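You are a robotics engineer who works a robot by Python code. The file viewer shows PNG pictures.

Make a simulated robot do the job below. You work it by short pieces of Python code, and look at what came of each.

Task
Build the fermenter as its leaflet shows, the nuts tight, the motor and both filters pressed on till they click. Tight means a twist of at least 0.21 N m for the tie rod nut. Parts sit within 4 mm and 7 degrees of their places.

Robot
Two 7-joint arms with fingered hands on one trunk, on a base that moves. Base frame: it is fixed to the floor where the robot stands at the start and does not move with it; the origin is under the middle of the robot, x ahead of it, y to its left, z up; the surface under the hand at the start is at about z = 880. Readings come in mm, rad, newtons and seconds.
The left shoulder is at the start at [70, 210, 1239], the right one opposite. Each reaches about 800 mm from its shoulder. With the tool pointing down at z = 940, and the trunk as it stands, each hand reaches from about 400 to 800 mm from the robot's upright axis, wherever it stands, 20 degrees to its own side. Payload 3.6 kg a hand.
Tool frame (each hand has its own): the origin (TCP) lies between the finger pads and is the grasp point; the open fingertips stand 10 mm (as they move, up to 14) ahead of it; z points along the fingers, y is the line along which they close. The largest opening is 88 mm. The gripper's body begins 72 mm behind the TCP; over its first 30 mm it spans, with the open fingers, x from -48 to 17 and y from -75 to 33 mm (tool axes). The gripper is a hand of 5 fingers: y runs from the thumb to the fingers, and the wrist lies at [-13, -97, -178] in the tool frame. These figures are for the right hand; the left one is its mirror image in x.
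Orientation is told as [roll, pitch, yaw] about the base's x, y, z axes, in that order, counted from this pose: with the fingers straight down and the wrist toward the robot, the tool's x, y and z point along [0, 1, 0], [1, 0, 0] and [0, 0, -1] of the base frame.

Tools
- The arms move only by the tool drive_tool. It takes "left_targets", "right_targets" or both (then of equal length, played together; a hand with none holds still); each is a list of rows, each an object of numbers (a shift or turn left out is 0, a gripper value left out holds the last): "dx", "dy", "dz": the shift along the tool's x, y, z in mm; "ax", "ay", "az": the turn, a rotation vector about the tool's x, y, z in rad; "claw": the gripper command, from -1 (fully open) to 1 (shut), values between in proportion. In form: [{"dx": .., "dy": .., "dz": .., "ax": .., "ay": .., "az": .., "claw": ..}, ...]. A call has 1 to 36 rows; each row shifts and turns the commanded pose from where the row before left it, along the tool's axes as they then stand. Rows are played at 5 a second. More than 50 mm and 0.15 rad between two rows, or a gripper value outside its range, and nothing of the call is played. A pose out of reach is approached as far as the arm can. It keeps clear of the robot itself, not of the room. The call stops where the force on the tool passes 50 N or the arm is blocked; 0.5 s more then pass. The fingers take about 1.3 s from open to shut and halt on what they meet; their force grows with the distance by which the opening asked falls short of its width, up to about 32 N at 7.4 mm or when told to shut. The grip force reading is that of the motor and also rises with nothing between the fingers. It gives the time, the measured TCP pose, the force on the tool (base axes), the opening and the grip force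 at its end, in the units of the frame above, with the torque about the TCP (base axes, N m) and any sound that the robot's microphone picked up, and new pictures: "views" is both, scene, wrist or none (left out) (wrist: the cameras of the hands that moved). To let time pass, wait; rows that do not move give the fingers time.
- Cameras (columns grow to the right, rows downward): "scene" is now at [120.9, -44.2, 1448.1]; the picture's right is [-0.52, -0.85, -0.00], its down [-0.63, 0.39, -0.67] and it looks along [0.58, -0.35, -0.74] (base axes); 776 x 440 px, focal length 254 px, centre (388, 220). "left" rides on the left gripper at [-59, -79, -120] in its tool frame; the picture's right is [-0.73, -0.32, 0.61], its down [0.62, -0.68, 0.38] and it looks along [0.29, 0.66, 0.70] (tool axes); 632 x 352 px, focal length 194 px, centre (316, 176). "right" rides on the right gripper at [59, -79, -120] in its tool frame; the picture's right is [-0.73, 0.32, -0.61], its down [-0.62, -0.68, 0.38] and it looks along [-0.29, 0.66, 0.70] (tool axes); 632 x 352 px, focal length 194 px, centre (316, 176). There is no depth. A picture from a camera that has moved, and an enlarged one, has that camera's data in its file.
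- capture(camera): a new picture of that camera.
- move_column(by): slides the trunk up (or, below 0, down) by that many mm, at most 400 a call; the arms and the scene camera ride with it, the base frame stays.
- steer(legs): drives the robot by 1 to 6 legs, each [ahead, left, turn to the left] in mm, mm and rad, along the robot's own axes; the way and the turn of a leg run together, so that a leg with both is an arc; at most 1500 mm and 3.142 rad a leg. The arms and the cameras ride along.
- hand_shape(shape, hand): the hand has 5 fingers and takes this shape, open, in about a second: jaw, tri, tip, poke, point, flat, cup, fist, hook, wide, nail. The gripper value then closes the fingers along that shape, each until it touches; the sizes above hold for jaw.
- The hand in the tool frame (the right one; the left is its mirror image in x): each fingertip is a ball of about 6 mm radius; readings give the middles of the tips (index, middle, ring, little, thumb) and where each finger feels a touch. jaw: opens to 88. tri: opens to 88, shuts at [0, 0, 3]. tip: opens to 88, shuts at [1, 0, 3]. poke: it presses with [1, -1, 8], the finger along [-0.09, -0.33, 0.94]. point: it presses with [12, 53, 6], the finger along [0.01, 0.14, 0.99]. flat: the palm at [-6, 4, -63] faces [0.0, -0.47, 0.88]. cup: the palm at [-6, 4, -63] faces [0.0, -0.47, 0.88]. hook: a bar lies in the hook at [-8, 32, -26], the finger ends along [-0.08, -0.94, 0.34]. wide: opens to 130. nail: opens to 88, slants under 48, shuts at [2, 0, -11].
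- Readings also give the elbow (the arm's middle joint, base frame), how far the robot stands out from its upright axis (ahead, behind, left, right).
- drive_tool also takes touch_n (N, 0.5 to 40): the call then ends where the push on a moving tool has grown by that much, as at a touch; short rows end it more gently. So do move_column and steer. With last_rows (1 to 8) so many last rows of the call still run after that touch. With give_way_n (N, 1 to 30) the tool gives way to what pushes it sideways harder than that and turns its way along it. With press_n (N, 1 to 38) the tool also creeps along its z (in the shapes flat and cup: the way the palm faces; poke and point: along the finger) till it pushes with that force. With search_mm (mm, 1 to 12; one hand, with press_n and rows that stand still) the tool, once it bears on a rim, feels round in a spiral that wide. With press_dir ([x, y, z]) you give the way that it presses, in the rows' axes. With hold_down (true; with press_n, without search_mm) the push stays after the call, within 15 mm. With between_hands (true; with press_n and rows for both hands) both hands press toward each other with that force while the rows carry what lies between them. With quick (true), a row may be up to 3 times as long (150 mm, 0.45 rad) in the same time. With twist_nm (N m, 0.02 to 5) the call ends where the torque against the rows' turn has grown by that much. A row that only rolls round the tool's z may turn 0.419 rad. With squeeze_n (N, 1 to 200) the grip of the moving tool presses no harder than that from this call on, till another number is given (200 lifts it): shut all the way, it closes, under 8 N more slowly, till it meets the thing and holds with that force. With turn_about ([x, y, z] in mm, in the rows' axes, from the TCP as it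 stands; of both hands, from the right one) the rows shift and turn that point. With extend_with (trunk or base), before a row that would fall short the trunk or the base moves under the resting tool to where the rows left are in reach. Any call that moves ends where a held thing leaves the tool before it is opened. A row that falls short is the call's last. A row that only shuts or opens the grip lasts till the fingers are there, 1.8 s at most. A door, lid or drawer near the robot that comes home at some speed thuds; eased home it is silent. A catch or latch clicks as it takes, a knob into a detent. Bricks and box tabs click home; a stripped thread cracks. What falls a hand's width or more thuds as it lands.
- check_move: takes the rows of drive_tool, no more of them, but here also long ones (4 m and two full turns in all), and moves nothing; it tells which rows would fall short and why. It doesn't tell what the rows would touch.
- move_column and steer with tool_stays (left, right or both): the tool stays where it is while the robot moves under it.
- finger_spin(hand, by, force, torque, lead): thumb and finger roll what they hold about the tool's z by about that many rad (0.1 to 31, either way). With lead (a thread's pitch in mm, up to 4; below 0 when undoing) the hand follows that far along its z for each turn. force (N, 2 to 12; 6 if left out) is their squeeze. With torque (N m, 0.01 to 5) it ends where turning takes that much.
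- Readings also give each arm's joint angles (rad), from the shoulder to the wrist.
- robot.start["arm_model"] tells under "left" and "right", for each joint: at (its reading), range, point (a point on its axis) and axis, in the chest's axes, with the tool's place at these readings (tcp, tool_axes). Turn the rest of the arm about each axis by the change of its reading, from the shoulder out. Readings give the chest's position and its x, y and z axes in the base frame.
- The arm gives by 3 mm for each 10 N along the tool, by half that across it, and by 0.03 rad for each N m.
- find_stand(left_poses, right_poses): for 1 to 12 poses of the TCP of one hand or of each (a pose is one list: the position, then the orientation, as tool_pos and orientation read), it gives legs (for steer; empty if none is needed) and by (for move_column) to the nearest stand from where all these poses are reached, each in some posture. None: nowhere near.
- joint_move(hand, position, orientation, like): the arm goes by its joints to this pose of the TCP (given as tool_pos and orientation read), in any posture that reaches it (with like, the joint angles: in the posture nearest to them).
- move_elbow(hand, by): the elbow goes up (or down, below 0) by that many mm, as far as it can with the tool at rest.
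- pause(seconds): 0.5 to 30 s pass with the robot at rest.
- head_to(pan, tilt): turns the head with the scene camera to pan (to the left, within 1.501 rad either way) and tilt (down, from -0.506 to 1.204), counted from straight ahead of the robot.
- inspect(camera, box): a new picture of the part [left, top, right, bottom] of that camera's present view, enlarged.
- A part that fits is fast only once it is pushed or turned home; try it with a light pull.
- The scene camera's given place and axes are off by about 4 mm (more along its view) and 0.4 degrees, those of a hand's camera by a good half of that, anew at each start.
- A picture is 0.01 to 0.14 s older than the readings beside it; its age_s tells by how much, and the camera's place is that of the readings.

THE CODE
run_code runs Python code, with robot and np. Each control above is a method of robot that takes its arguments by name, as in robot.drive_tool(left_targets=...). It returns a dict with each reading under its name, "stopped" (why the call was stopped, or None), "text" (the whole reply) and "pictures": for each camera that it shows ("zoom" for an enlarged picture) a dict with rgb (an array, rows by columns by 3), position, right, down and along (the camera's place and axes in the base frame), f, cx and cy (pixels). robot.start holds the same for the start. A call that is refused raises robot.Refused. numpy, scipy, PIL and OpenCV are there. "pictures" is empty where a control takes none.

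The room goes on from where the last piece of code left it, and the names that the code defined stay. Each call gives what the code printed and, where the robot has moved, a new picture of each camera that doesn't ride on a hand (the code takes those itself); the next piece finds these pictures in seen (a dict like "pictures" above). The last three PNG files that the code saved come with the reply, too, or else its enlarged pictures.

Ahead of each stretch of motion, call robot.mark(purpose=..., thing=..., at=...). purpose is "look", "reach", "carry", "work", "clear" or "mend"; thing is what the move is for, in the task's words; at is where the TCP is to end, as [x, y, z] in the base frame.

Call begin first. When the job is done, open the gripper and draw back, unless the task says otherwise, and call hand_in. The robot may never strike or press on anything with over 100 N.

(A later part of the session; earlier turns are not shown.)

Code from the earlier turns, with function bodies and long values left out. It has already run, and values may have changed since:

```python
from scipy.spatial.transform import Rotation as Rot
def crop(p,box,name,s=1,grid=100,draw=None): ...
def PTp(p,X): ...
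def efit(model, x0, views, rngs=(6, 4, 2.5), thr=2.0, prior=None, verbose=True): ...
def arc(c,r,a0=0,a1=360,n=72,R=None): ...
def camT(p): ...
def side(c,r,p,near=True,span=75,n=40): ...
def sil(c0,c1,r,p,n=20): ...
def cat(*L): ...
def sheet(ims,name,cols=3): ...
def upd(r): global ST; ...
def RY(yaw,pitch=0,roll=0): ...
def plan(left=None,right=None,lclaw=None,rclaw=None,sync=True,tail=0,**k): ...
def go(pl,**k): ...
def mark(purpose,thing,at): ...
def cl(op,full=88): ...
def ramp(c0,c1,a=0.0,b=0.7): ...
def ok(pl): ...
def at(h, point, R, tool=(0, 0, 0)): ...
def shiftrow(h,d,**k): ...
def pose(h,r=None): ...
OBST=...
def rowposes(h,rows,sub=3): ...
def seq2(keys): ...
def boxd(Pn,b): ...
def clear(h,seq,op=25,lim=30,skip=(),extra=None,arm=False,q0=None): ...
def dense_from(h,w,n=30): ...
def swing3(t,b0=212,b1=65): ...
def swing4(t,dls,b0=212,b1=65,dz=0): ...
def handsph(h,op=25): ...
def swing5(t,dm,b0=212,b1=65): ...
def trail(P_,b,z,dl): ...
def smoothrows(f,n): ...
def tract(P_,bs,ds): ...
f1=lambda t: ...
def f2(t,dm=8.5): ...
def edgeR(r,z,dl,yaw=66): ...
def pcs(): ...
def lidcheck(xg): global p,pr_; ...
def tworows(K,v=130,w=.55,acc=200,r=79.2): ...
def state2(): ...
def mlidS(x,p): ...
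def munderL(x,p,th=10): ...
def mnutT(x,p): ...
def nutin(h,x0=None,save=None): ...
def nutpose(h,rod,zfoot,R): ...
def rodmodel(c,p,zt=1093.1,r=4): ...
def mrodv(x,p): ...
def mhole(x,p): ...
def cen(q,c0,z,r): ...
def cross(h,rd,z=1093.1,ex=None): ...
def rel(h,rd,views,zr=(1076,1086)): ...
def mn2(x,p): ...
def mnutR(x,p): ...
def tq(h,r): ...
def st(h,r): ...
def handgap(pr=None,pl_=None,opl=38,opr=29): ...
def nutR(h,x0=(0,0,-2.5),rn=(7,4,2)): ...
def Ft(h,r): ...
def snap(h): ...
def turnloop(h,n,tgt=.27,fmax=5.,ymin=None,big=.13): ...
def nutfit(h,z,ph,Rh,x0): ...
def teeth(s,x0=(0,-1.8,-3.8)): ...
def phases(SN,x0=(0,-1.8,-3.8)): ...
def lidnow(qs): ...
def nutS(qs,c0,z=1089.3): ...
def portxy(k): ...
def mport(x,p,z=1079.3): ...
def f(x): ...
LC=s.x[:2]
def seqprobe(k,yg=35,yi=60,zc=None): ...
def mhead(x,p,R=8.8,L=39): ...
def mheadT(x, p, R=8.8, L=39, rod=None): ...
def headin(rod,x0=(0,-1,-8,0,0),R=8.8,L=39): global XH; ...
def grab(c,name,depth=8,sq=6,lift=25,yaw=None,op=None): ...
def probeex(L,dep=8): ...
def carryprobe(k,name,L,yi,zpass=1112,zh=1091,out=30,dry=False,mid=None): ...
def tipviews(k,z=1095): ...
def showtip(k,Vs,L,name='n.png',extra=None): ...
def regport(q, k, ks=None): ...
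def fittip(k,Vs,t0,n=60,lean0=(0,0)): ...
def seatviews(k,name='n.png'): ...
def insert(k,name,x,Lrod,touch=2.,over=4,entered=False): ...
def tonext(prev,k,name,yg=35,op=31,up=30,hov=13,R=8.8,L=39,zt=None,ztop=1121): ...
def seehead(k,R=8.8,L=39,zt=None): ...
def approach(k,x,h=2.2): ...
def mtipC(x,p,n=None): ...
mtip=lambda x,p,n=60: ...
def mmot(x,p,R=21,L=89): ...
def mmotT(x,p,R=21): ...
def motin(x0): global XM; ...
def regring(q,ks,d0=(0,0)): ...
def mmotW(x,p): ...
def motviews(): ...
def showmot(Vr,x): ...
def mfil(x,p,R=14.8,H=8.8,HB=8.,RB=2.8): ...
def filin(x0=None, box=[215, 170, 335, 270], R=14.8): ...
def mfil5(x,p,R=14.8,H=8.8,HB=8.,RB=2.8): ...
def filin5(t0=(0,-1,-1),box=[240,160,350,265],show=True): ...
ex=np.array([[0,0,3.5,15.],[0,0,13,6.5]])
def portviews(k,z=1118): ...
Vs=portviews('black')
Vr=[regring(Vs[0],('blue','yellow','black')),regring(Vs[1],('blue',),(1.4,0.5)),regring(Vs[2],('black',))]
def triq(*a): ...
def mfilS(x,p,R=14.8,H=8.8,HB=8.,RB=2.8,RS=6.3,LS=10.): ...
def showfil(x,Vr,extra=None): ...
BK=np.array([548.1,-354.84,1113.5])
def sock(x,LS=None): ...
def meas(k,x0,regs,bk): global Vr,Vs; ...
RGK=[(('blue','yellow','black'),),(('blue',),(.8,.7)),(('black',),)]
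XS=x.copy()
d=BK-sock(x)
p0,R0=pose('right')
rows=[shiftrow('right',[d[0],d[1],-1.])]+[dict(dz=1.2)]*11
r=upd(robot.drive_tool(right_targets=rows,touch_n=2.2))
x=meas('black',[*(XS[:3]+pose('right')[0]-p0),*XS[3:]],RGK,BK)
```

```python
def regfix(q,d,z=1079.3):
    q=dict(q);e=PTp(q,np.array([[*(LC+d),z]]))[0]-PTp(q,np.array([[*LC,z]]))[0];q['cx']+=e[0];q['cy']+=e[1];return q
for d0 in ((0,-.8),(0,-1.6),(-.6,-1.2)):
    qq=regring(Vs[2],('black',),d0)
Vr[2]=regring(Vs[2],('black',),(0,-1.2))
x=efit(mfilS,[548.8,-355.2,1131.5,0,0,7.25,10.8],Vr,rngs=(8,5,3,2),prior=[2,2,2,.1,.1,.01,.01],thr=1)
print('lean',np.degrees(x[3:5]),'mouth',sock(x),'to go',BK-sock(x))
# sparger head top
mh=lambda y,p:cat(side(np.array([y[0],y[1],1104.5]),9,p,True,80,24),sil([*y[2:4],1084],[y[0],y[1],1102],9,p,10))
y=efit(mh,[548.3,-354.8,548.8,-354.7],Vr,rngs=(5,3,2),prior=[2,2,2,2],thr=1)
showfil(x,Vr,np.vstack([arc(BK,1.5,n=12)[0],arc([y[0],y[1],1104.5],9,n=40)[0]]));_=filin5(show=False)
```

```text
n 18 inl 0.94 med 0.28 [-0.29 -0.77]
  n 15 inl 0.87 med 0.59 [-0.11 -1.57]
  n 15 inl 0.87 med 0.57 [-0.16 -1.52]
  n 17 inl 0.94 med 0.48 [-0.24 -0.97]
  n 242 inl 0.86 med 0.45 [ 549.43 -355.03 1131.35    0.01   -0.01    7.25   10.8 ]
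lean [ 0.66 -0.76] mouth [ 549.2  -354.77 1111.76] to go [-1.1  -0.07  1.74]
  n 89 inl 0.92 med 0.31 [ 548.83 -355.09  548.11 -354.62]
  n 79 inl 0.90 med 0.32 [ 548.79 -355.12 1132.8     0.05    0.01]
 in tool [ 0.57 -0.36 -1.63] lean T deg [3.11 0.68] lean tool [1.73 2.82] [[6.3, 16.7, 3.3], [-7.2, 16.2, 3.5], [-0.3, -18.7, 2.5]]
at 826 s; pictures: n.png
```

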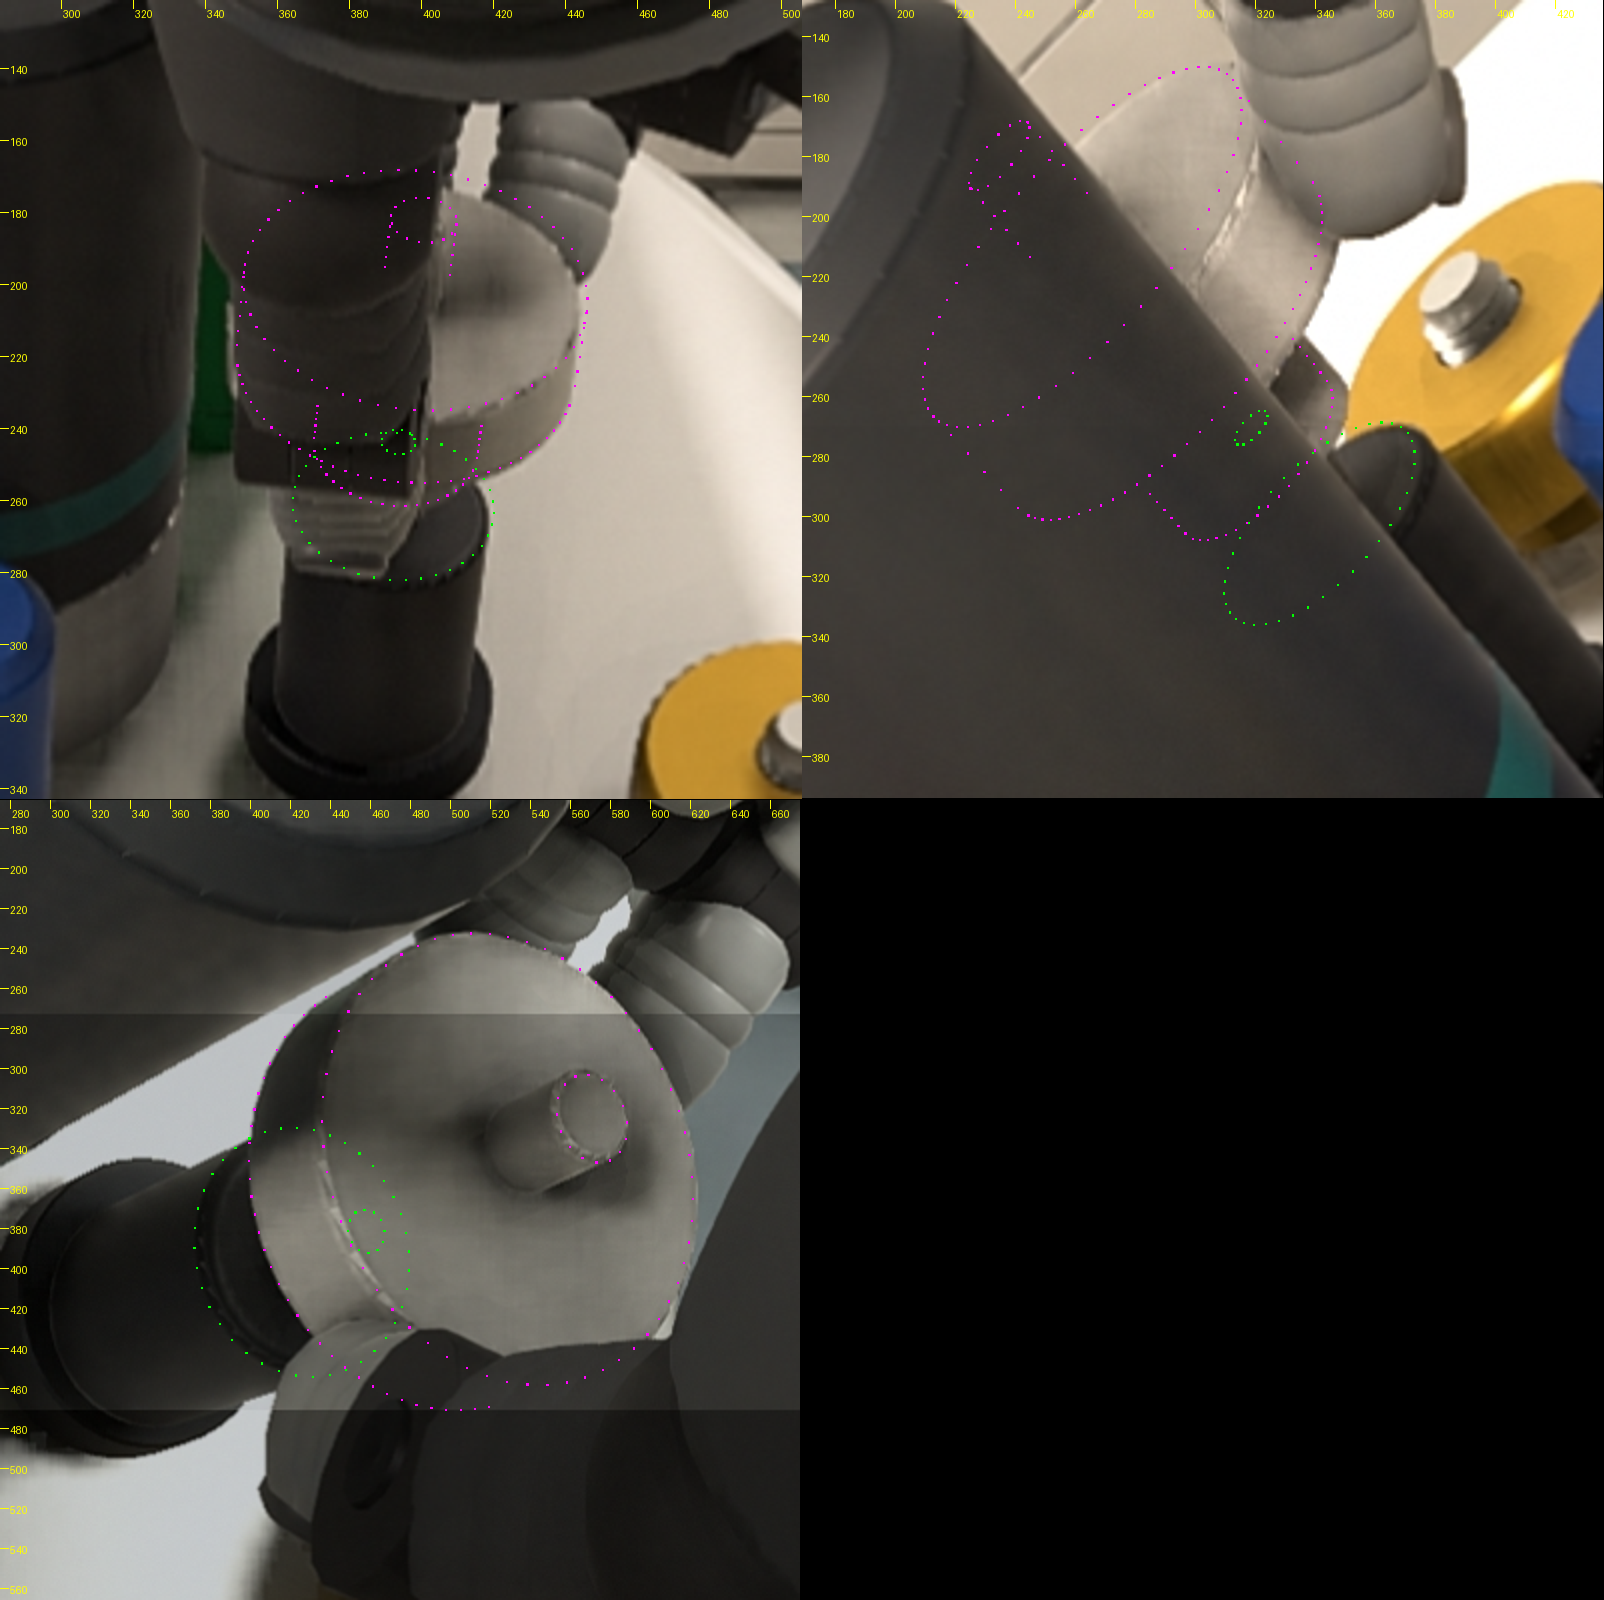

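```python
p0,R0=pose('right');mark('work','white filter',p0-[0,0,7.5])
r=upd(robot.drive_tool(right_targets=[dict(claw=1),shiftrow('right',[-.3,.1,-.8])]+[dict(dz=1.1)]*9,touch_n=5,squeeze_n=13));st('right',r);print(pose('right')[0]-p0,r.get('heard'),r['right_touch'])
x=meas('black',[*(np.array([548.5,-355,1131.1])+pose('right')[0]-p0),0,0,7.25,10.8],[RGK[0],RGK[1],(('black',),(0,-.8))],BK)
```

```text
tq -0.010 F [-0.2  1.1 -1.7] w 21.9 gf 12.7 yaw -19.1 [[8.5, 16.9, 2.7], [-8.0, 16.0, 2.9], [-21.2, -4.1, -55.0], [-0.3, -18.7, 2.5]] stopped in row 11 (right hand): the force on the tool changed by as much as was asked; the commanded pose now lies on the row's line, as far along as the tool got
[-0.15  0.32 -8.6 ] snap [[6.6, 12.7, 2.7], [-7.0, 11.9, 2.8], None, None, [1.3, -15.5, 1.5]]
  n 68 inl 0.97 med 0.20 [-0.09 -0.11]
  n 24 inl 1.00 med 0.09 [0.73 0.81]
  n 22 inl 0.95 med 0.36 [ 0.34 -0.14]
  n 277 inl 0.84 med 0.50 [ 548.57 -354.81 1124.17    0.01   -0.      8.01   10.02]
lean [ 0.45 -0.09] socket mouth [ 548.43 -354.78 1105.35] to go [-0.33 -0.06  8.15] tcp [ 548.8  -355.46 1122.57]
at 829 s; pictures: scene, n.png
```

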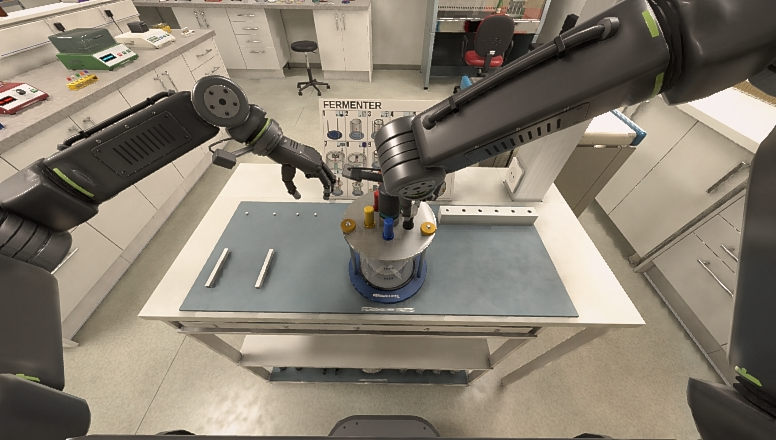

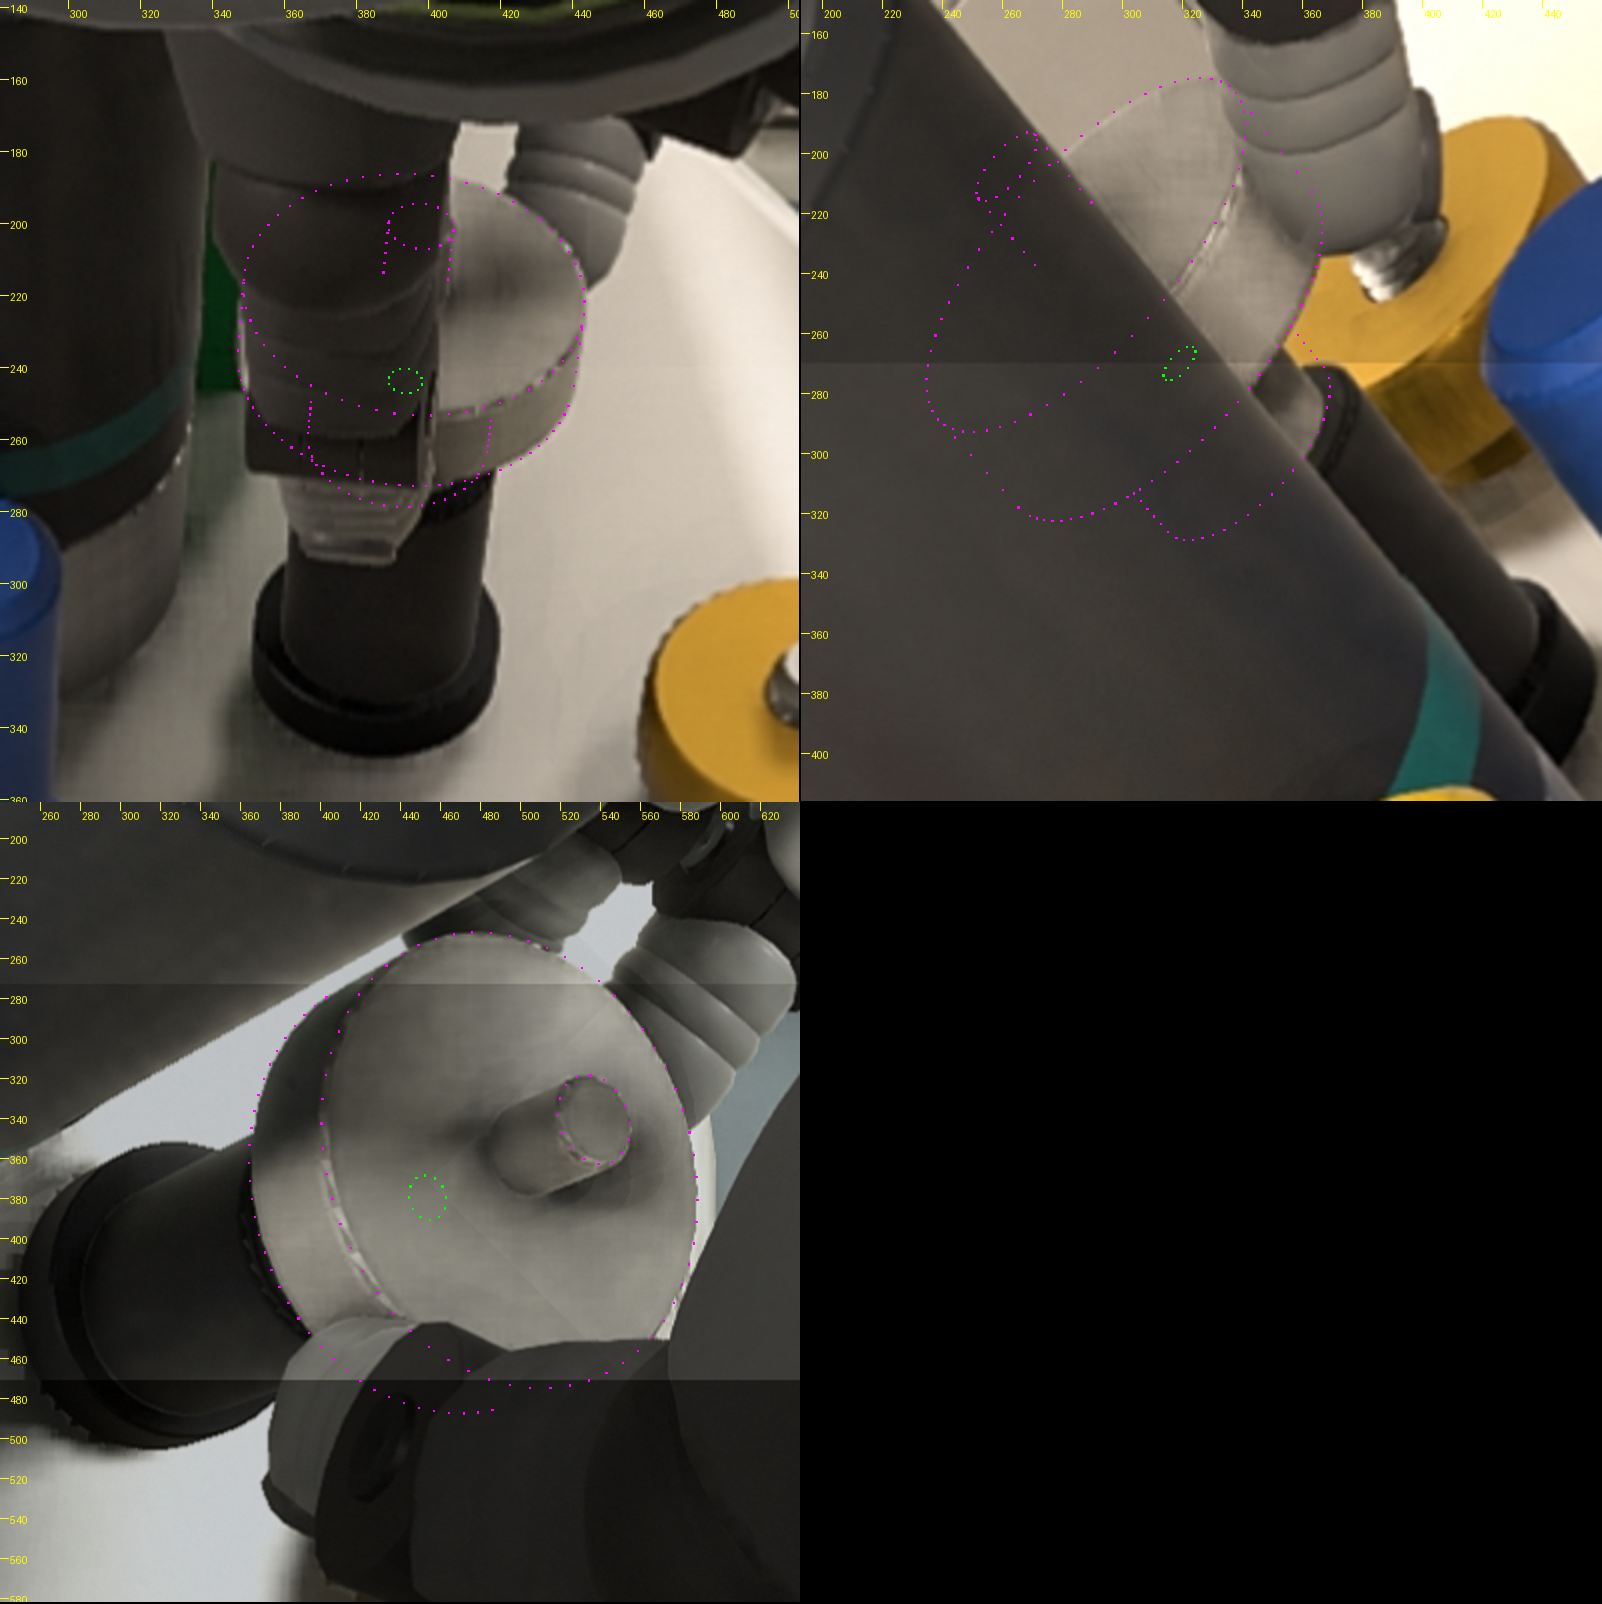

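```python
XS=x.copy();p1,_=pose('right');Vb=[q for q in Vs]
r=upd(robot.drive_tool(right_targets=[dict(dz=-1.2),dict(dz=-1.5),dict(dz=-1.3),{},{}],touch_n=5));st('right',r);print(pose('right')[0]-p1,r.get('heard'),r['right_force'])
Vs=portviews('black',BK[2])
sheet([crop(Vb[0],[300,150,480,370],None,3.5,20),crop(Vs[0],[300,150,480,370],None,3.5,20),crop(Vb[1],[270,150,490,430],None,2.8,20),crop(Vs[1],[270,150,490,430],None,2.8,20)],'n.png',2)
```

```text
tq 0.000 F [-0.2  2.2  2.1] w 21.8 gf 12.9 yaw -19.1 [[8.5, 16.9, 2.7], [-8.0, 16.0, 2.9], [-21.2, -4.1, -55.0], [-0.3, -18.7, 2.5]] None
[-0.64  0.4   1.6 ] None [1.7, -1.4, -2.1]
at 831 s; pictures: scene, n.png
```

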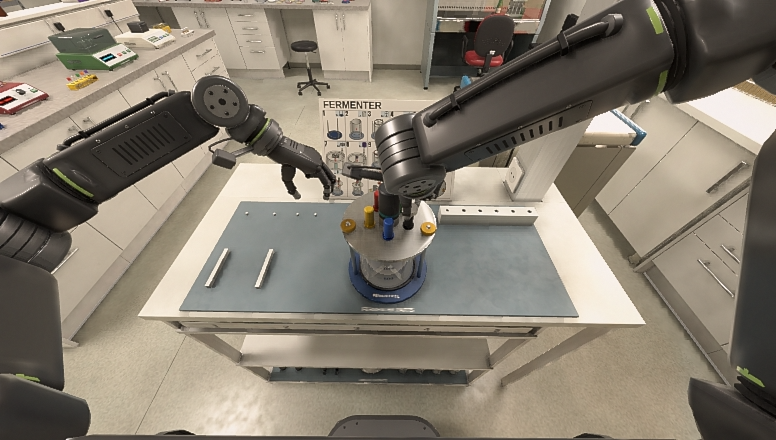

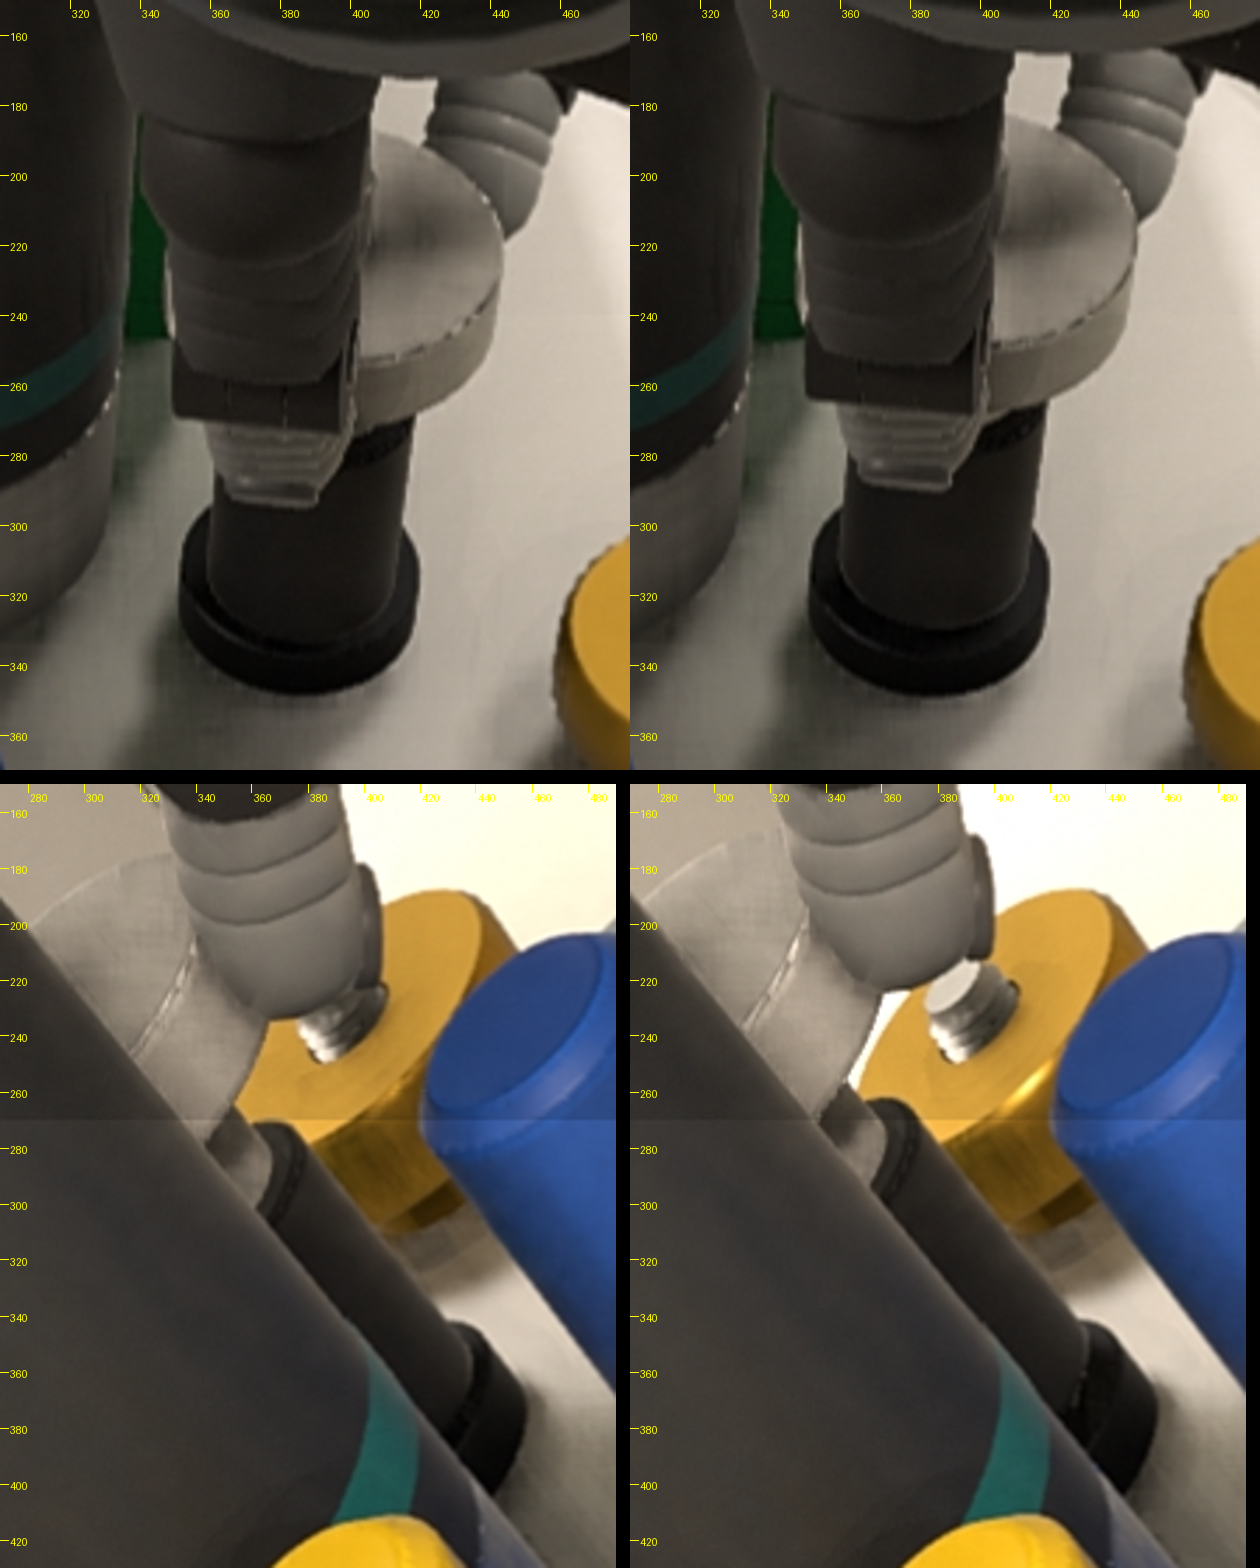

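```python
r=upd(robot.drive_tool(right_targets=[dict(dz=1.5),dict(dz=1.5),dict(dz=1.)],touch_n=6));st('right',r)
p0,R0=pose('right');mark('clear','white filter',p0+[0,-5,45])
r=upd(robot.drive_tool(right_targets=[dict(claw=cl(38))]));st('right',r)
OBST['fwhite']=(548.5,-354.8,15,1105,1124.5);OBST['bblack']=(548.5,-354.8,3.2,1073,1132.5)
p0,R0=pose('right');Ro=RY(60);co=np.array([683.8,-422.6,908.3]);g=at('right',co,Ro,[0,-1,-0.8])
pl=plan(right=[(p0+[0,-1,42],R0,15),(np.array([600,-430,1175.]),RY(10),50),(np.array([686,-440,1080.]),RY(52),50),(g[0]+[0,-3,60],Ro,25),(g[0]+[0,0,15],Ro)],v=210,acc=350,w=.62,rclaw=ramp(cl(38),cl(46),.3,.6))
seq=rowposes('right',pl['right_targets'],2)
clear('right',seq[:8],op=38,lim=20);clear('right',seq[8:],op=46,lim=30,arm=True,skip=('orange',));print(ok(pl),len(pl['right_targets']))
```

```text
tq -0.030 F [-0.4  2.  -1. ] w 22.4 gf 13.2 yaw -19.0 [[6.8, 16.7, 2.9], [-8.0, 16.0, 2.9], [-21.2, -4.1, -55.0], [-0.3, -18.7, 2.5]] None
  tq 0.020 F [-0.4 -0.4  0.2] w 38.1 gf 0.0 yaw -19.1 [[7.0, 24.9, 2.9], [-6.7, 24.9, 3.4], [-21.7, -5.1, -48.5], [-0.2, -26.3, 2.5]] None
right clear {'hblue': (14.0, 0, [1.0, -29.0, -7.0]), 'hgreen': (10.4, 0, [3.0, 33.0, -20.0]), 'bgreen': (14.6, 0, [3.0, 33.0, -20.0]), 'hblack': (12.3, 0, [0.0, 25.0, 2.0]), 'bblack': (13.6, 0, [0.0, 25.0, 2.0]), 'motor': (17.0, 0, [6.0, 34.0, -51.0]), 'fwhite': (1.8, 0, [0.0, 25.0, 2.0])} of 8 
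right clear {'rack': (28.6, 28, [-38.0, -3.0, -42.0]), 'table': (23.7, 28, [-8.0, 29.0, 3.0])} of 29 ik err 0 margin 0.28
True 18
at 833 s; pictures: scene
```

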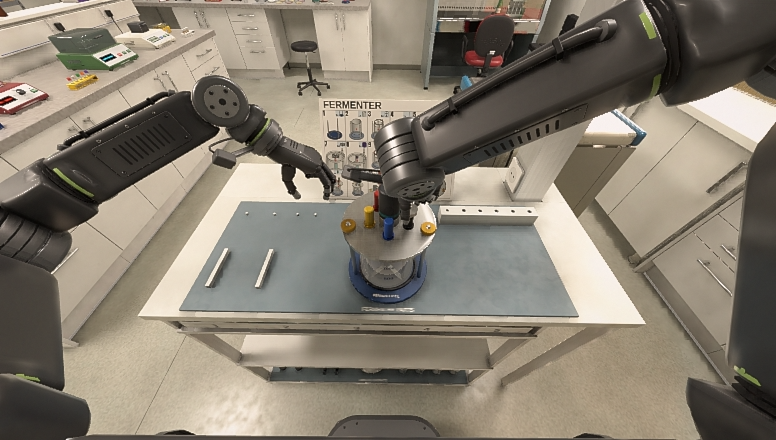

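```python
mark('reach','orange filter',g[0]);r=go(pl)
x=filin(co,[230,165,350,275])
```

```text
t 837.1 stopped: None
  right [ 685.56 -422.85  925.32] [-0.1  -0.16 59.94] F [-0.03  0.1   0.2 ] M [-0.05 -0.01 -0.01] w 45.8 gf 0.0 q [ 1.47  0.58 -1.92  1.31  1.94 -0.56 -0.55]
  > right joints allow a turn about the tool's z of: [0.175, -0.873]
  n 102 inl 0.92 med 0.30 [ 683.52 -423.91  908.99]
 in tool [ 1.26 -1.99 16.33] [[7.2, 29.6, 4.0], [-7.0, 28.9, 3.6], [-0.3, -28.7, 3.1]]
at 837 s; pictures: scene, n.png
```

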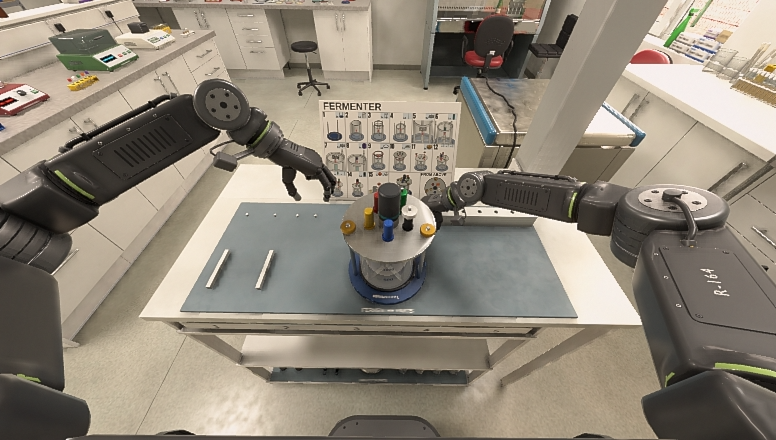

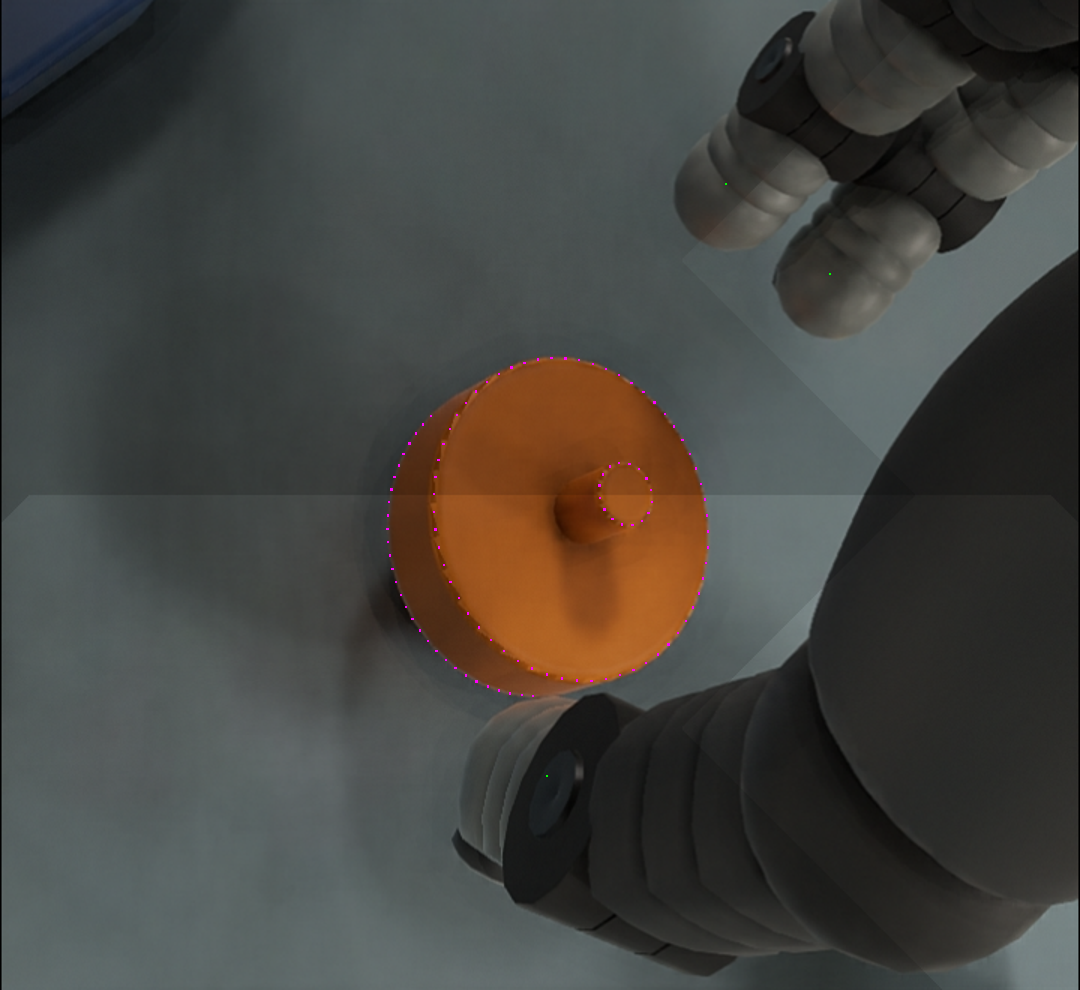

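```python
d=np.array([1.2,-1.0,17.0])
rows=[dict(dx=d[0]*f,dy=d[1]*f,dz=d[2]*f,claw=cl(41)) for f in (.18,.3,.28,.16,.08)]
r=upd(robot.drive_tool(right_targets=rows,touch_n=3.5));st('right',r)
x=filin(x,[240,160,350,265])
```

```text
tq 0.030 F [-0.6  0.7  0.6] w 40.1 gf 0.0 yaw 59.9 [[7.2, 26.9, 2.8], [-6.7, 25.7, 3.4], [-19.9, -6.3, -47.0], [0.1, -27.0, 3.7]] None
  n 100 inl 0.87 med 0.35 [ 684.24 -422.65  906.77]
 in tool [-0.91 -0.13 -1.42] [[7.2, 26.9, 2.8], [-6.7, 25.7, 3.4], [0.1, -27.0, 3.7]]
at 838 s; pictures: scene, n.png
```

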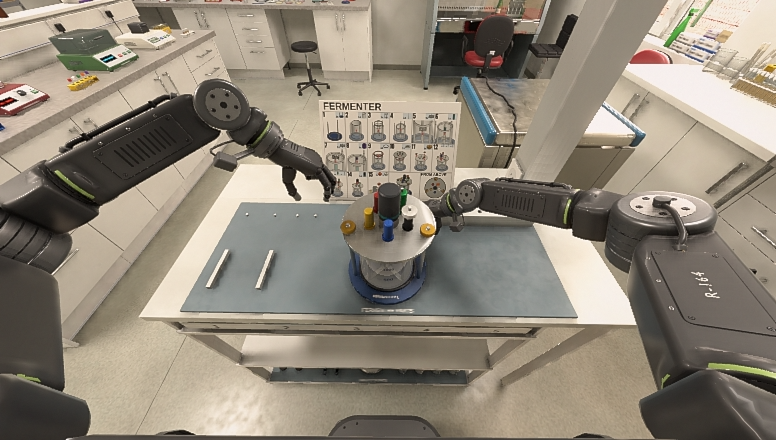

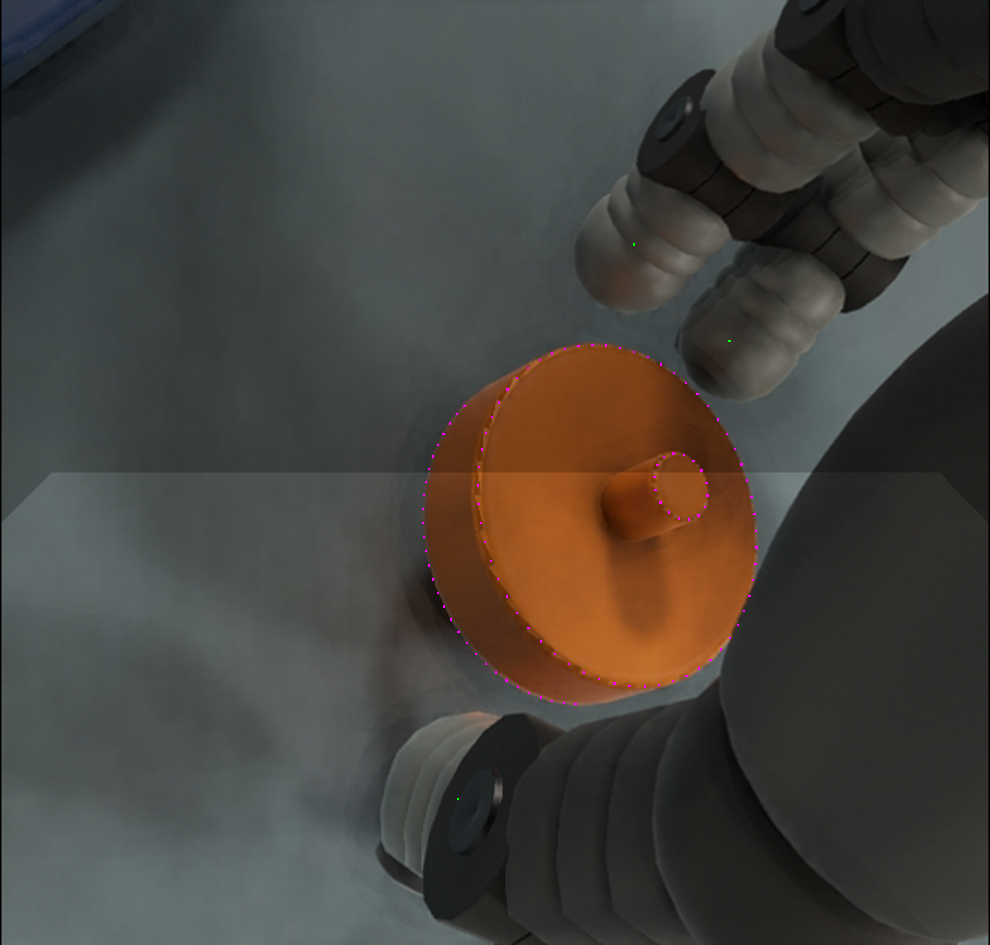

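```python
r=upd(robot.drive_tool(right_targets=[dict(dx=-.5,dz=-.4,claw=1),{}],squeeze_n=7.5));st('right',r)
p0,R0=pose('right');pg=portxy('green');mark('carry','orange filter',[*pg,1147])
r=upd(robot.drive_tool(**plan(right=[(p0+[0,0,22],R0)],v=60,acc=160)));st('right',r);print(r['right_touch'])
x,XT=filin5()
OBST.pop('orange',None)
p0,R0=pose('right');Rg=RY(54);out=(pg-LC)/np.linalg.norm(pg-LC);g=at('right',[*(pg+2*out),1176],Rg,XT)
pl=plan(right=[(p0+[0,-4,120],R0,50),(np.array([660,-400,1180.]),RY(56),40),(g[0]+[*(14*out),10],Rg,12),g],v=200,acc=320,w=.6)
clear('right',pl,op=24,lim=25,extra=ex,arm=True);print(ok(pl),len(pl['right_targets']),min(handgap(w,None,42,24) for w in rowposes('right',pl['right_targets'],2)))
```

```text
tq -0.010 F [ 0.3  0.4 -0. ] w 23.7 gf 7.5 yaw 59.9 [[7.4, 18.0, 3.2], [-6.9, 18.1, 2.7], [-20.9, -5.7, -51.2], [-0.3, -18.8, 2.0]] None
  tq -0.010 F [ 0.2 -0.1  0.3] w 23.7 gf 7.6 yaw 59.8 [[7.4, 18.0, 3.2], [-6.9, 18.1, 2.7], [-20.8, -4.1, -55.8], [-0.3, -18.8, 2.0]] None
[[6.0, 13.6, 3.0], [-5.3, 14.4, 3.2], None, None, [1.6, -15.0, 2.3]]
  n 96 inl 0.94 med 0.27 [ 685.97 -420.84  929.69   -0.      0.02]
 in tool [-0.03  1.33 -1.25] lean T deg [-0.13  1.01] lean tool [0.45 0.93] [[7.4, 18.0, 3.2], [-6.9, 18.1, 2.7], [-0.3, -18.8, 2.0]]
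right clear {'bgreen': (16.3, 24, [0.0, 0.0, 13.0]), 'motor': (8.2, 24, [0.0, 0.0, 4.0]), 'table': (20.6, 0, [0.0, 0.0, 13.0])} of 25 ik err 0 margin 0.38
True 12 103.3676993356945
at 841 s; pictures: scene, n.png
```

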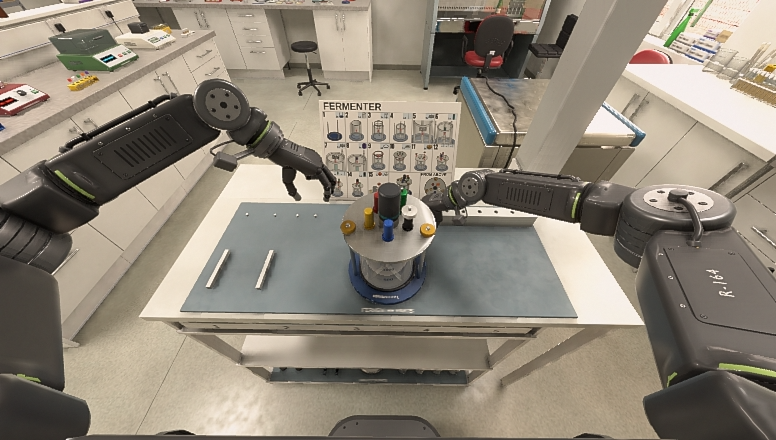

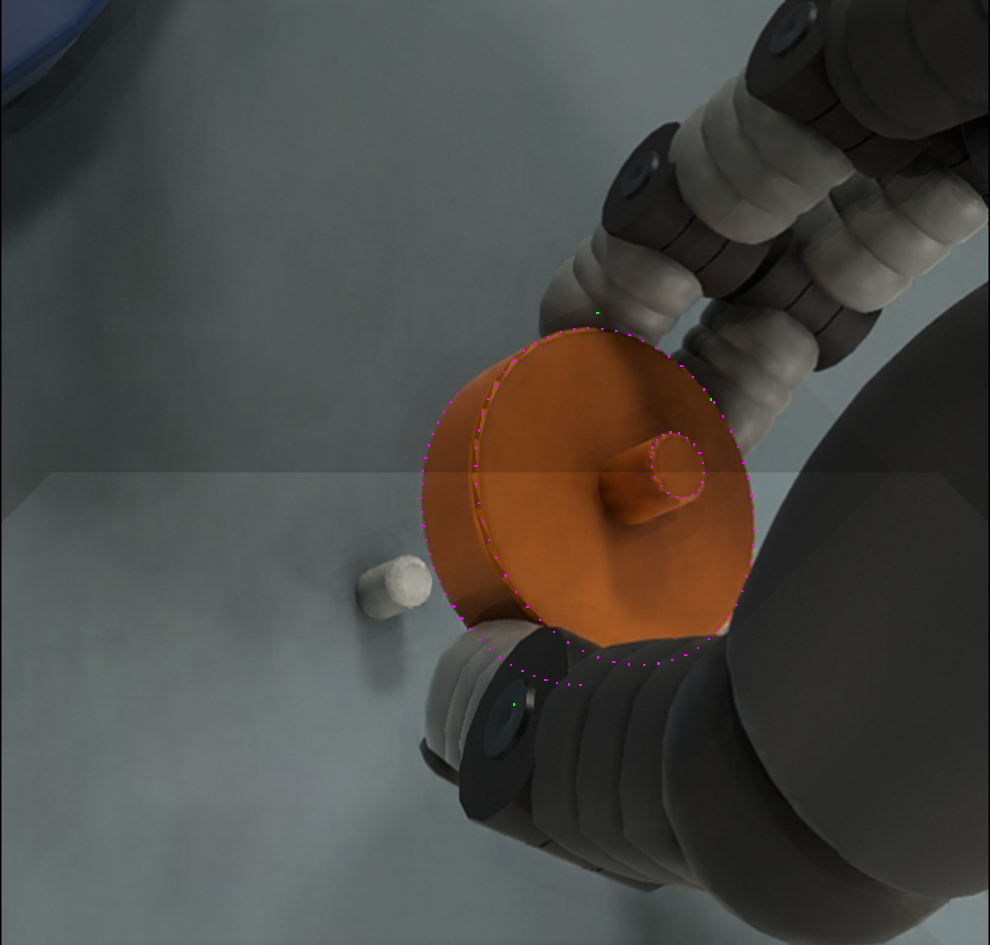

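```python
r=go(pl)
Vs=portviews('green',1130);sheet([crop(q,[0,0,q['rgb'].shape[1],q['rgb'].shape[0]],None,1.0,100) for q in Vs],'n.png',2)
```

```text
t 844.4 stopped: None
  right [ 593.41 -346.4  1176.53] [ 0.04  0.1  54.32] F [-0.4  -0.43 -0.7 ] M [ 0.02 -0.01  0.  ] w 25.2 gf 5.3 q [ 2.1   0.62 -1.92  1.84  1.83 -0.81  0.23]
  > right_touch: [[7.2, 14.3, 2.9], [-7.5, 13.5, 3.1], -, -, [0.5, -14.9, 2.4]]
  > right joints allow a turn about the tool's z of: [2.269, -1.222]
at 844 s; pictures: scene, n.png
```

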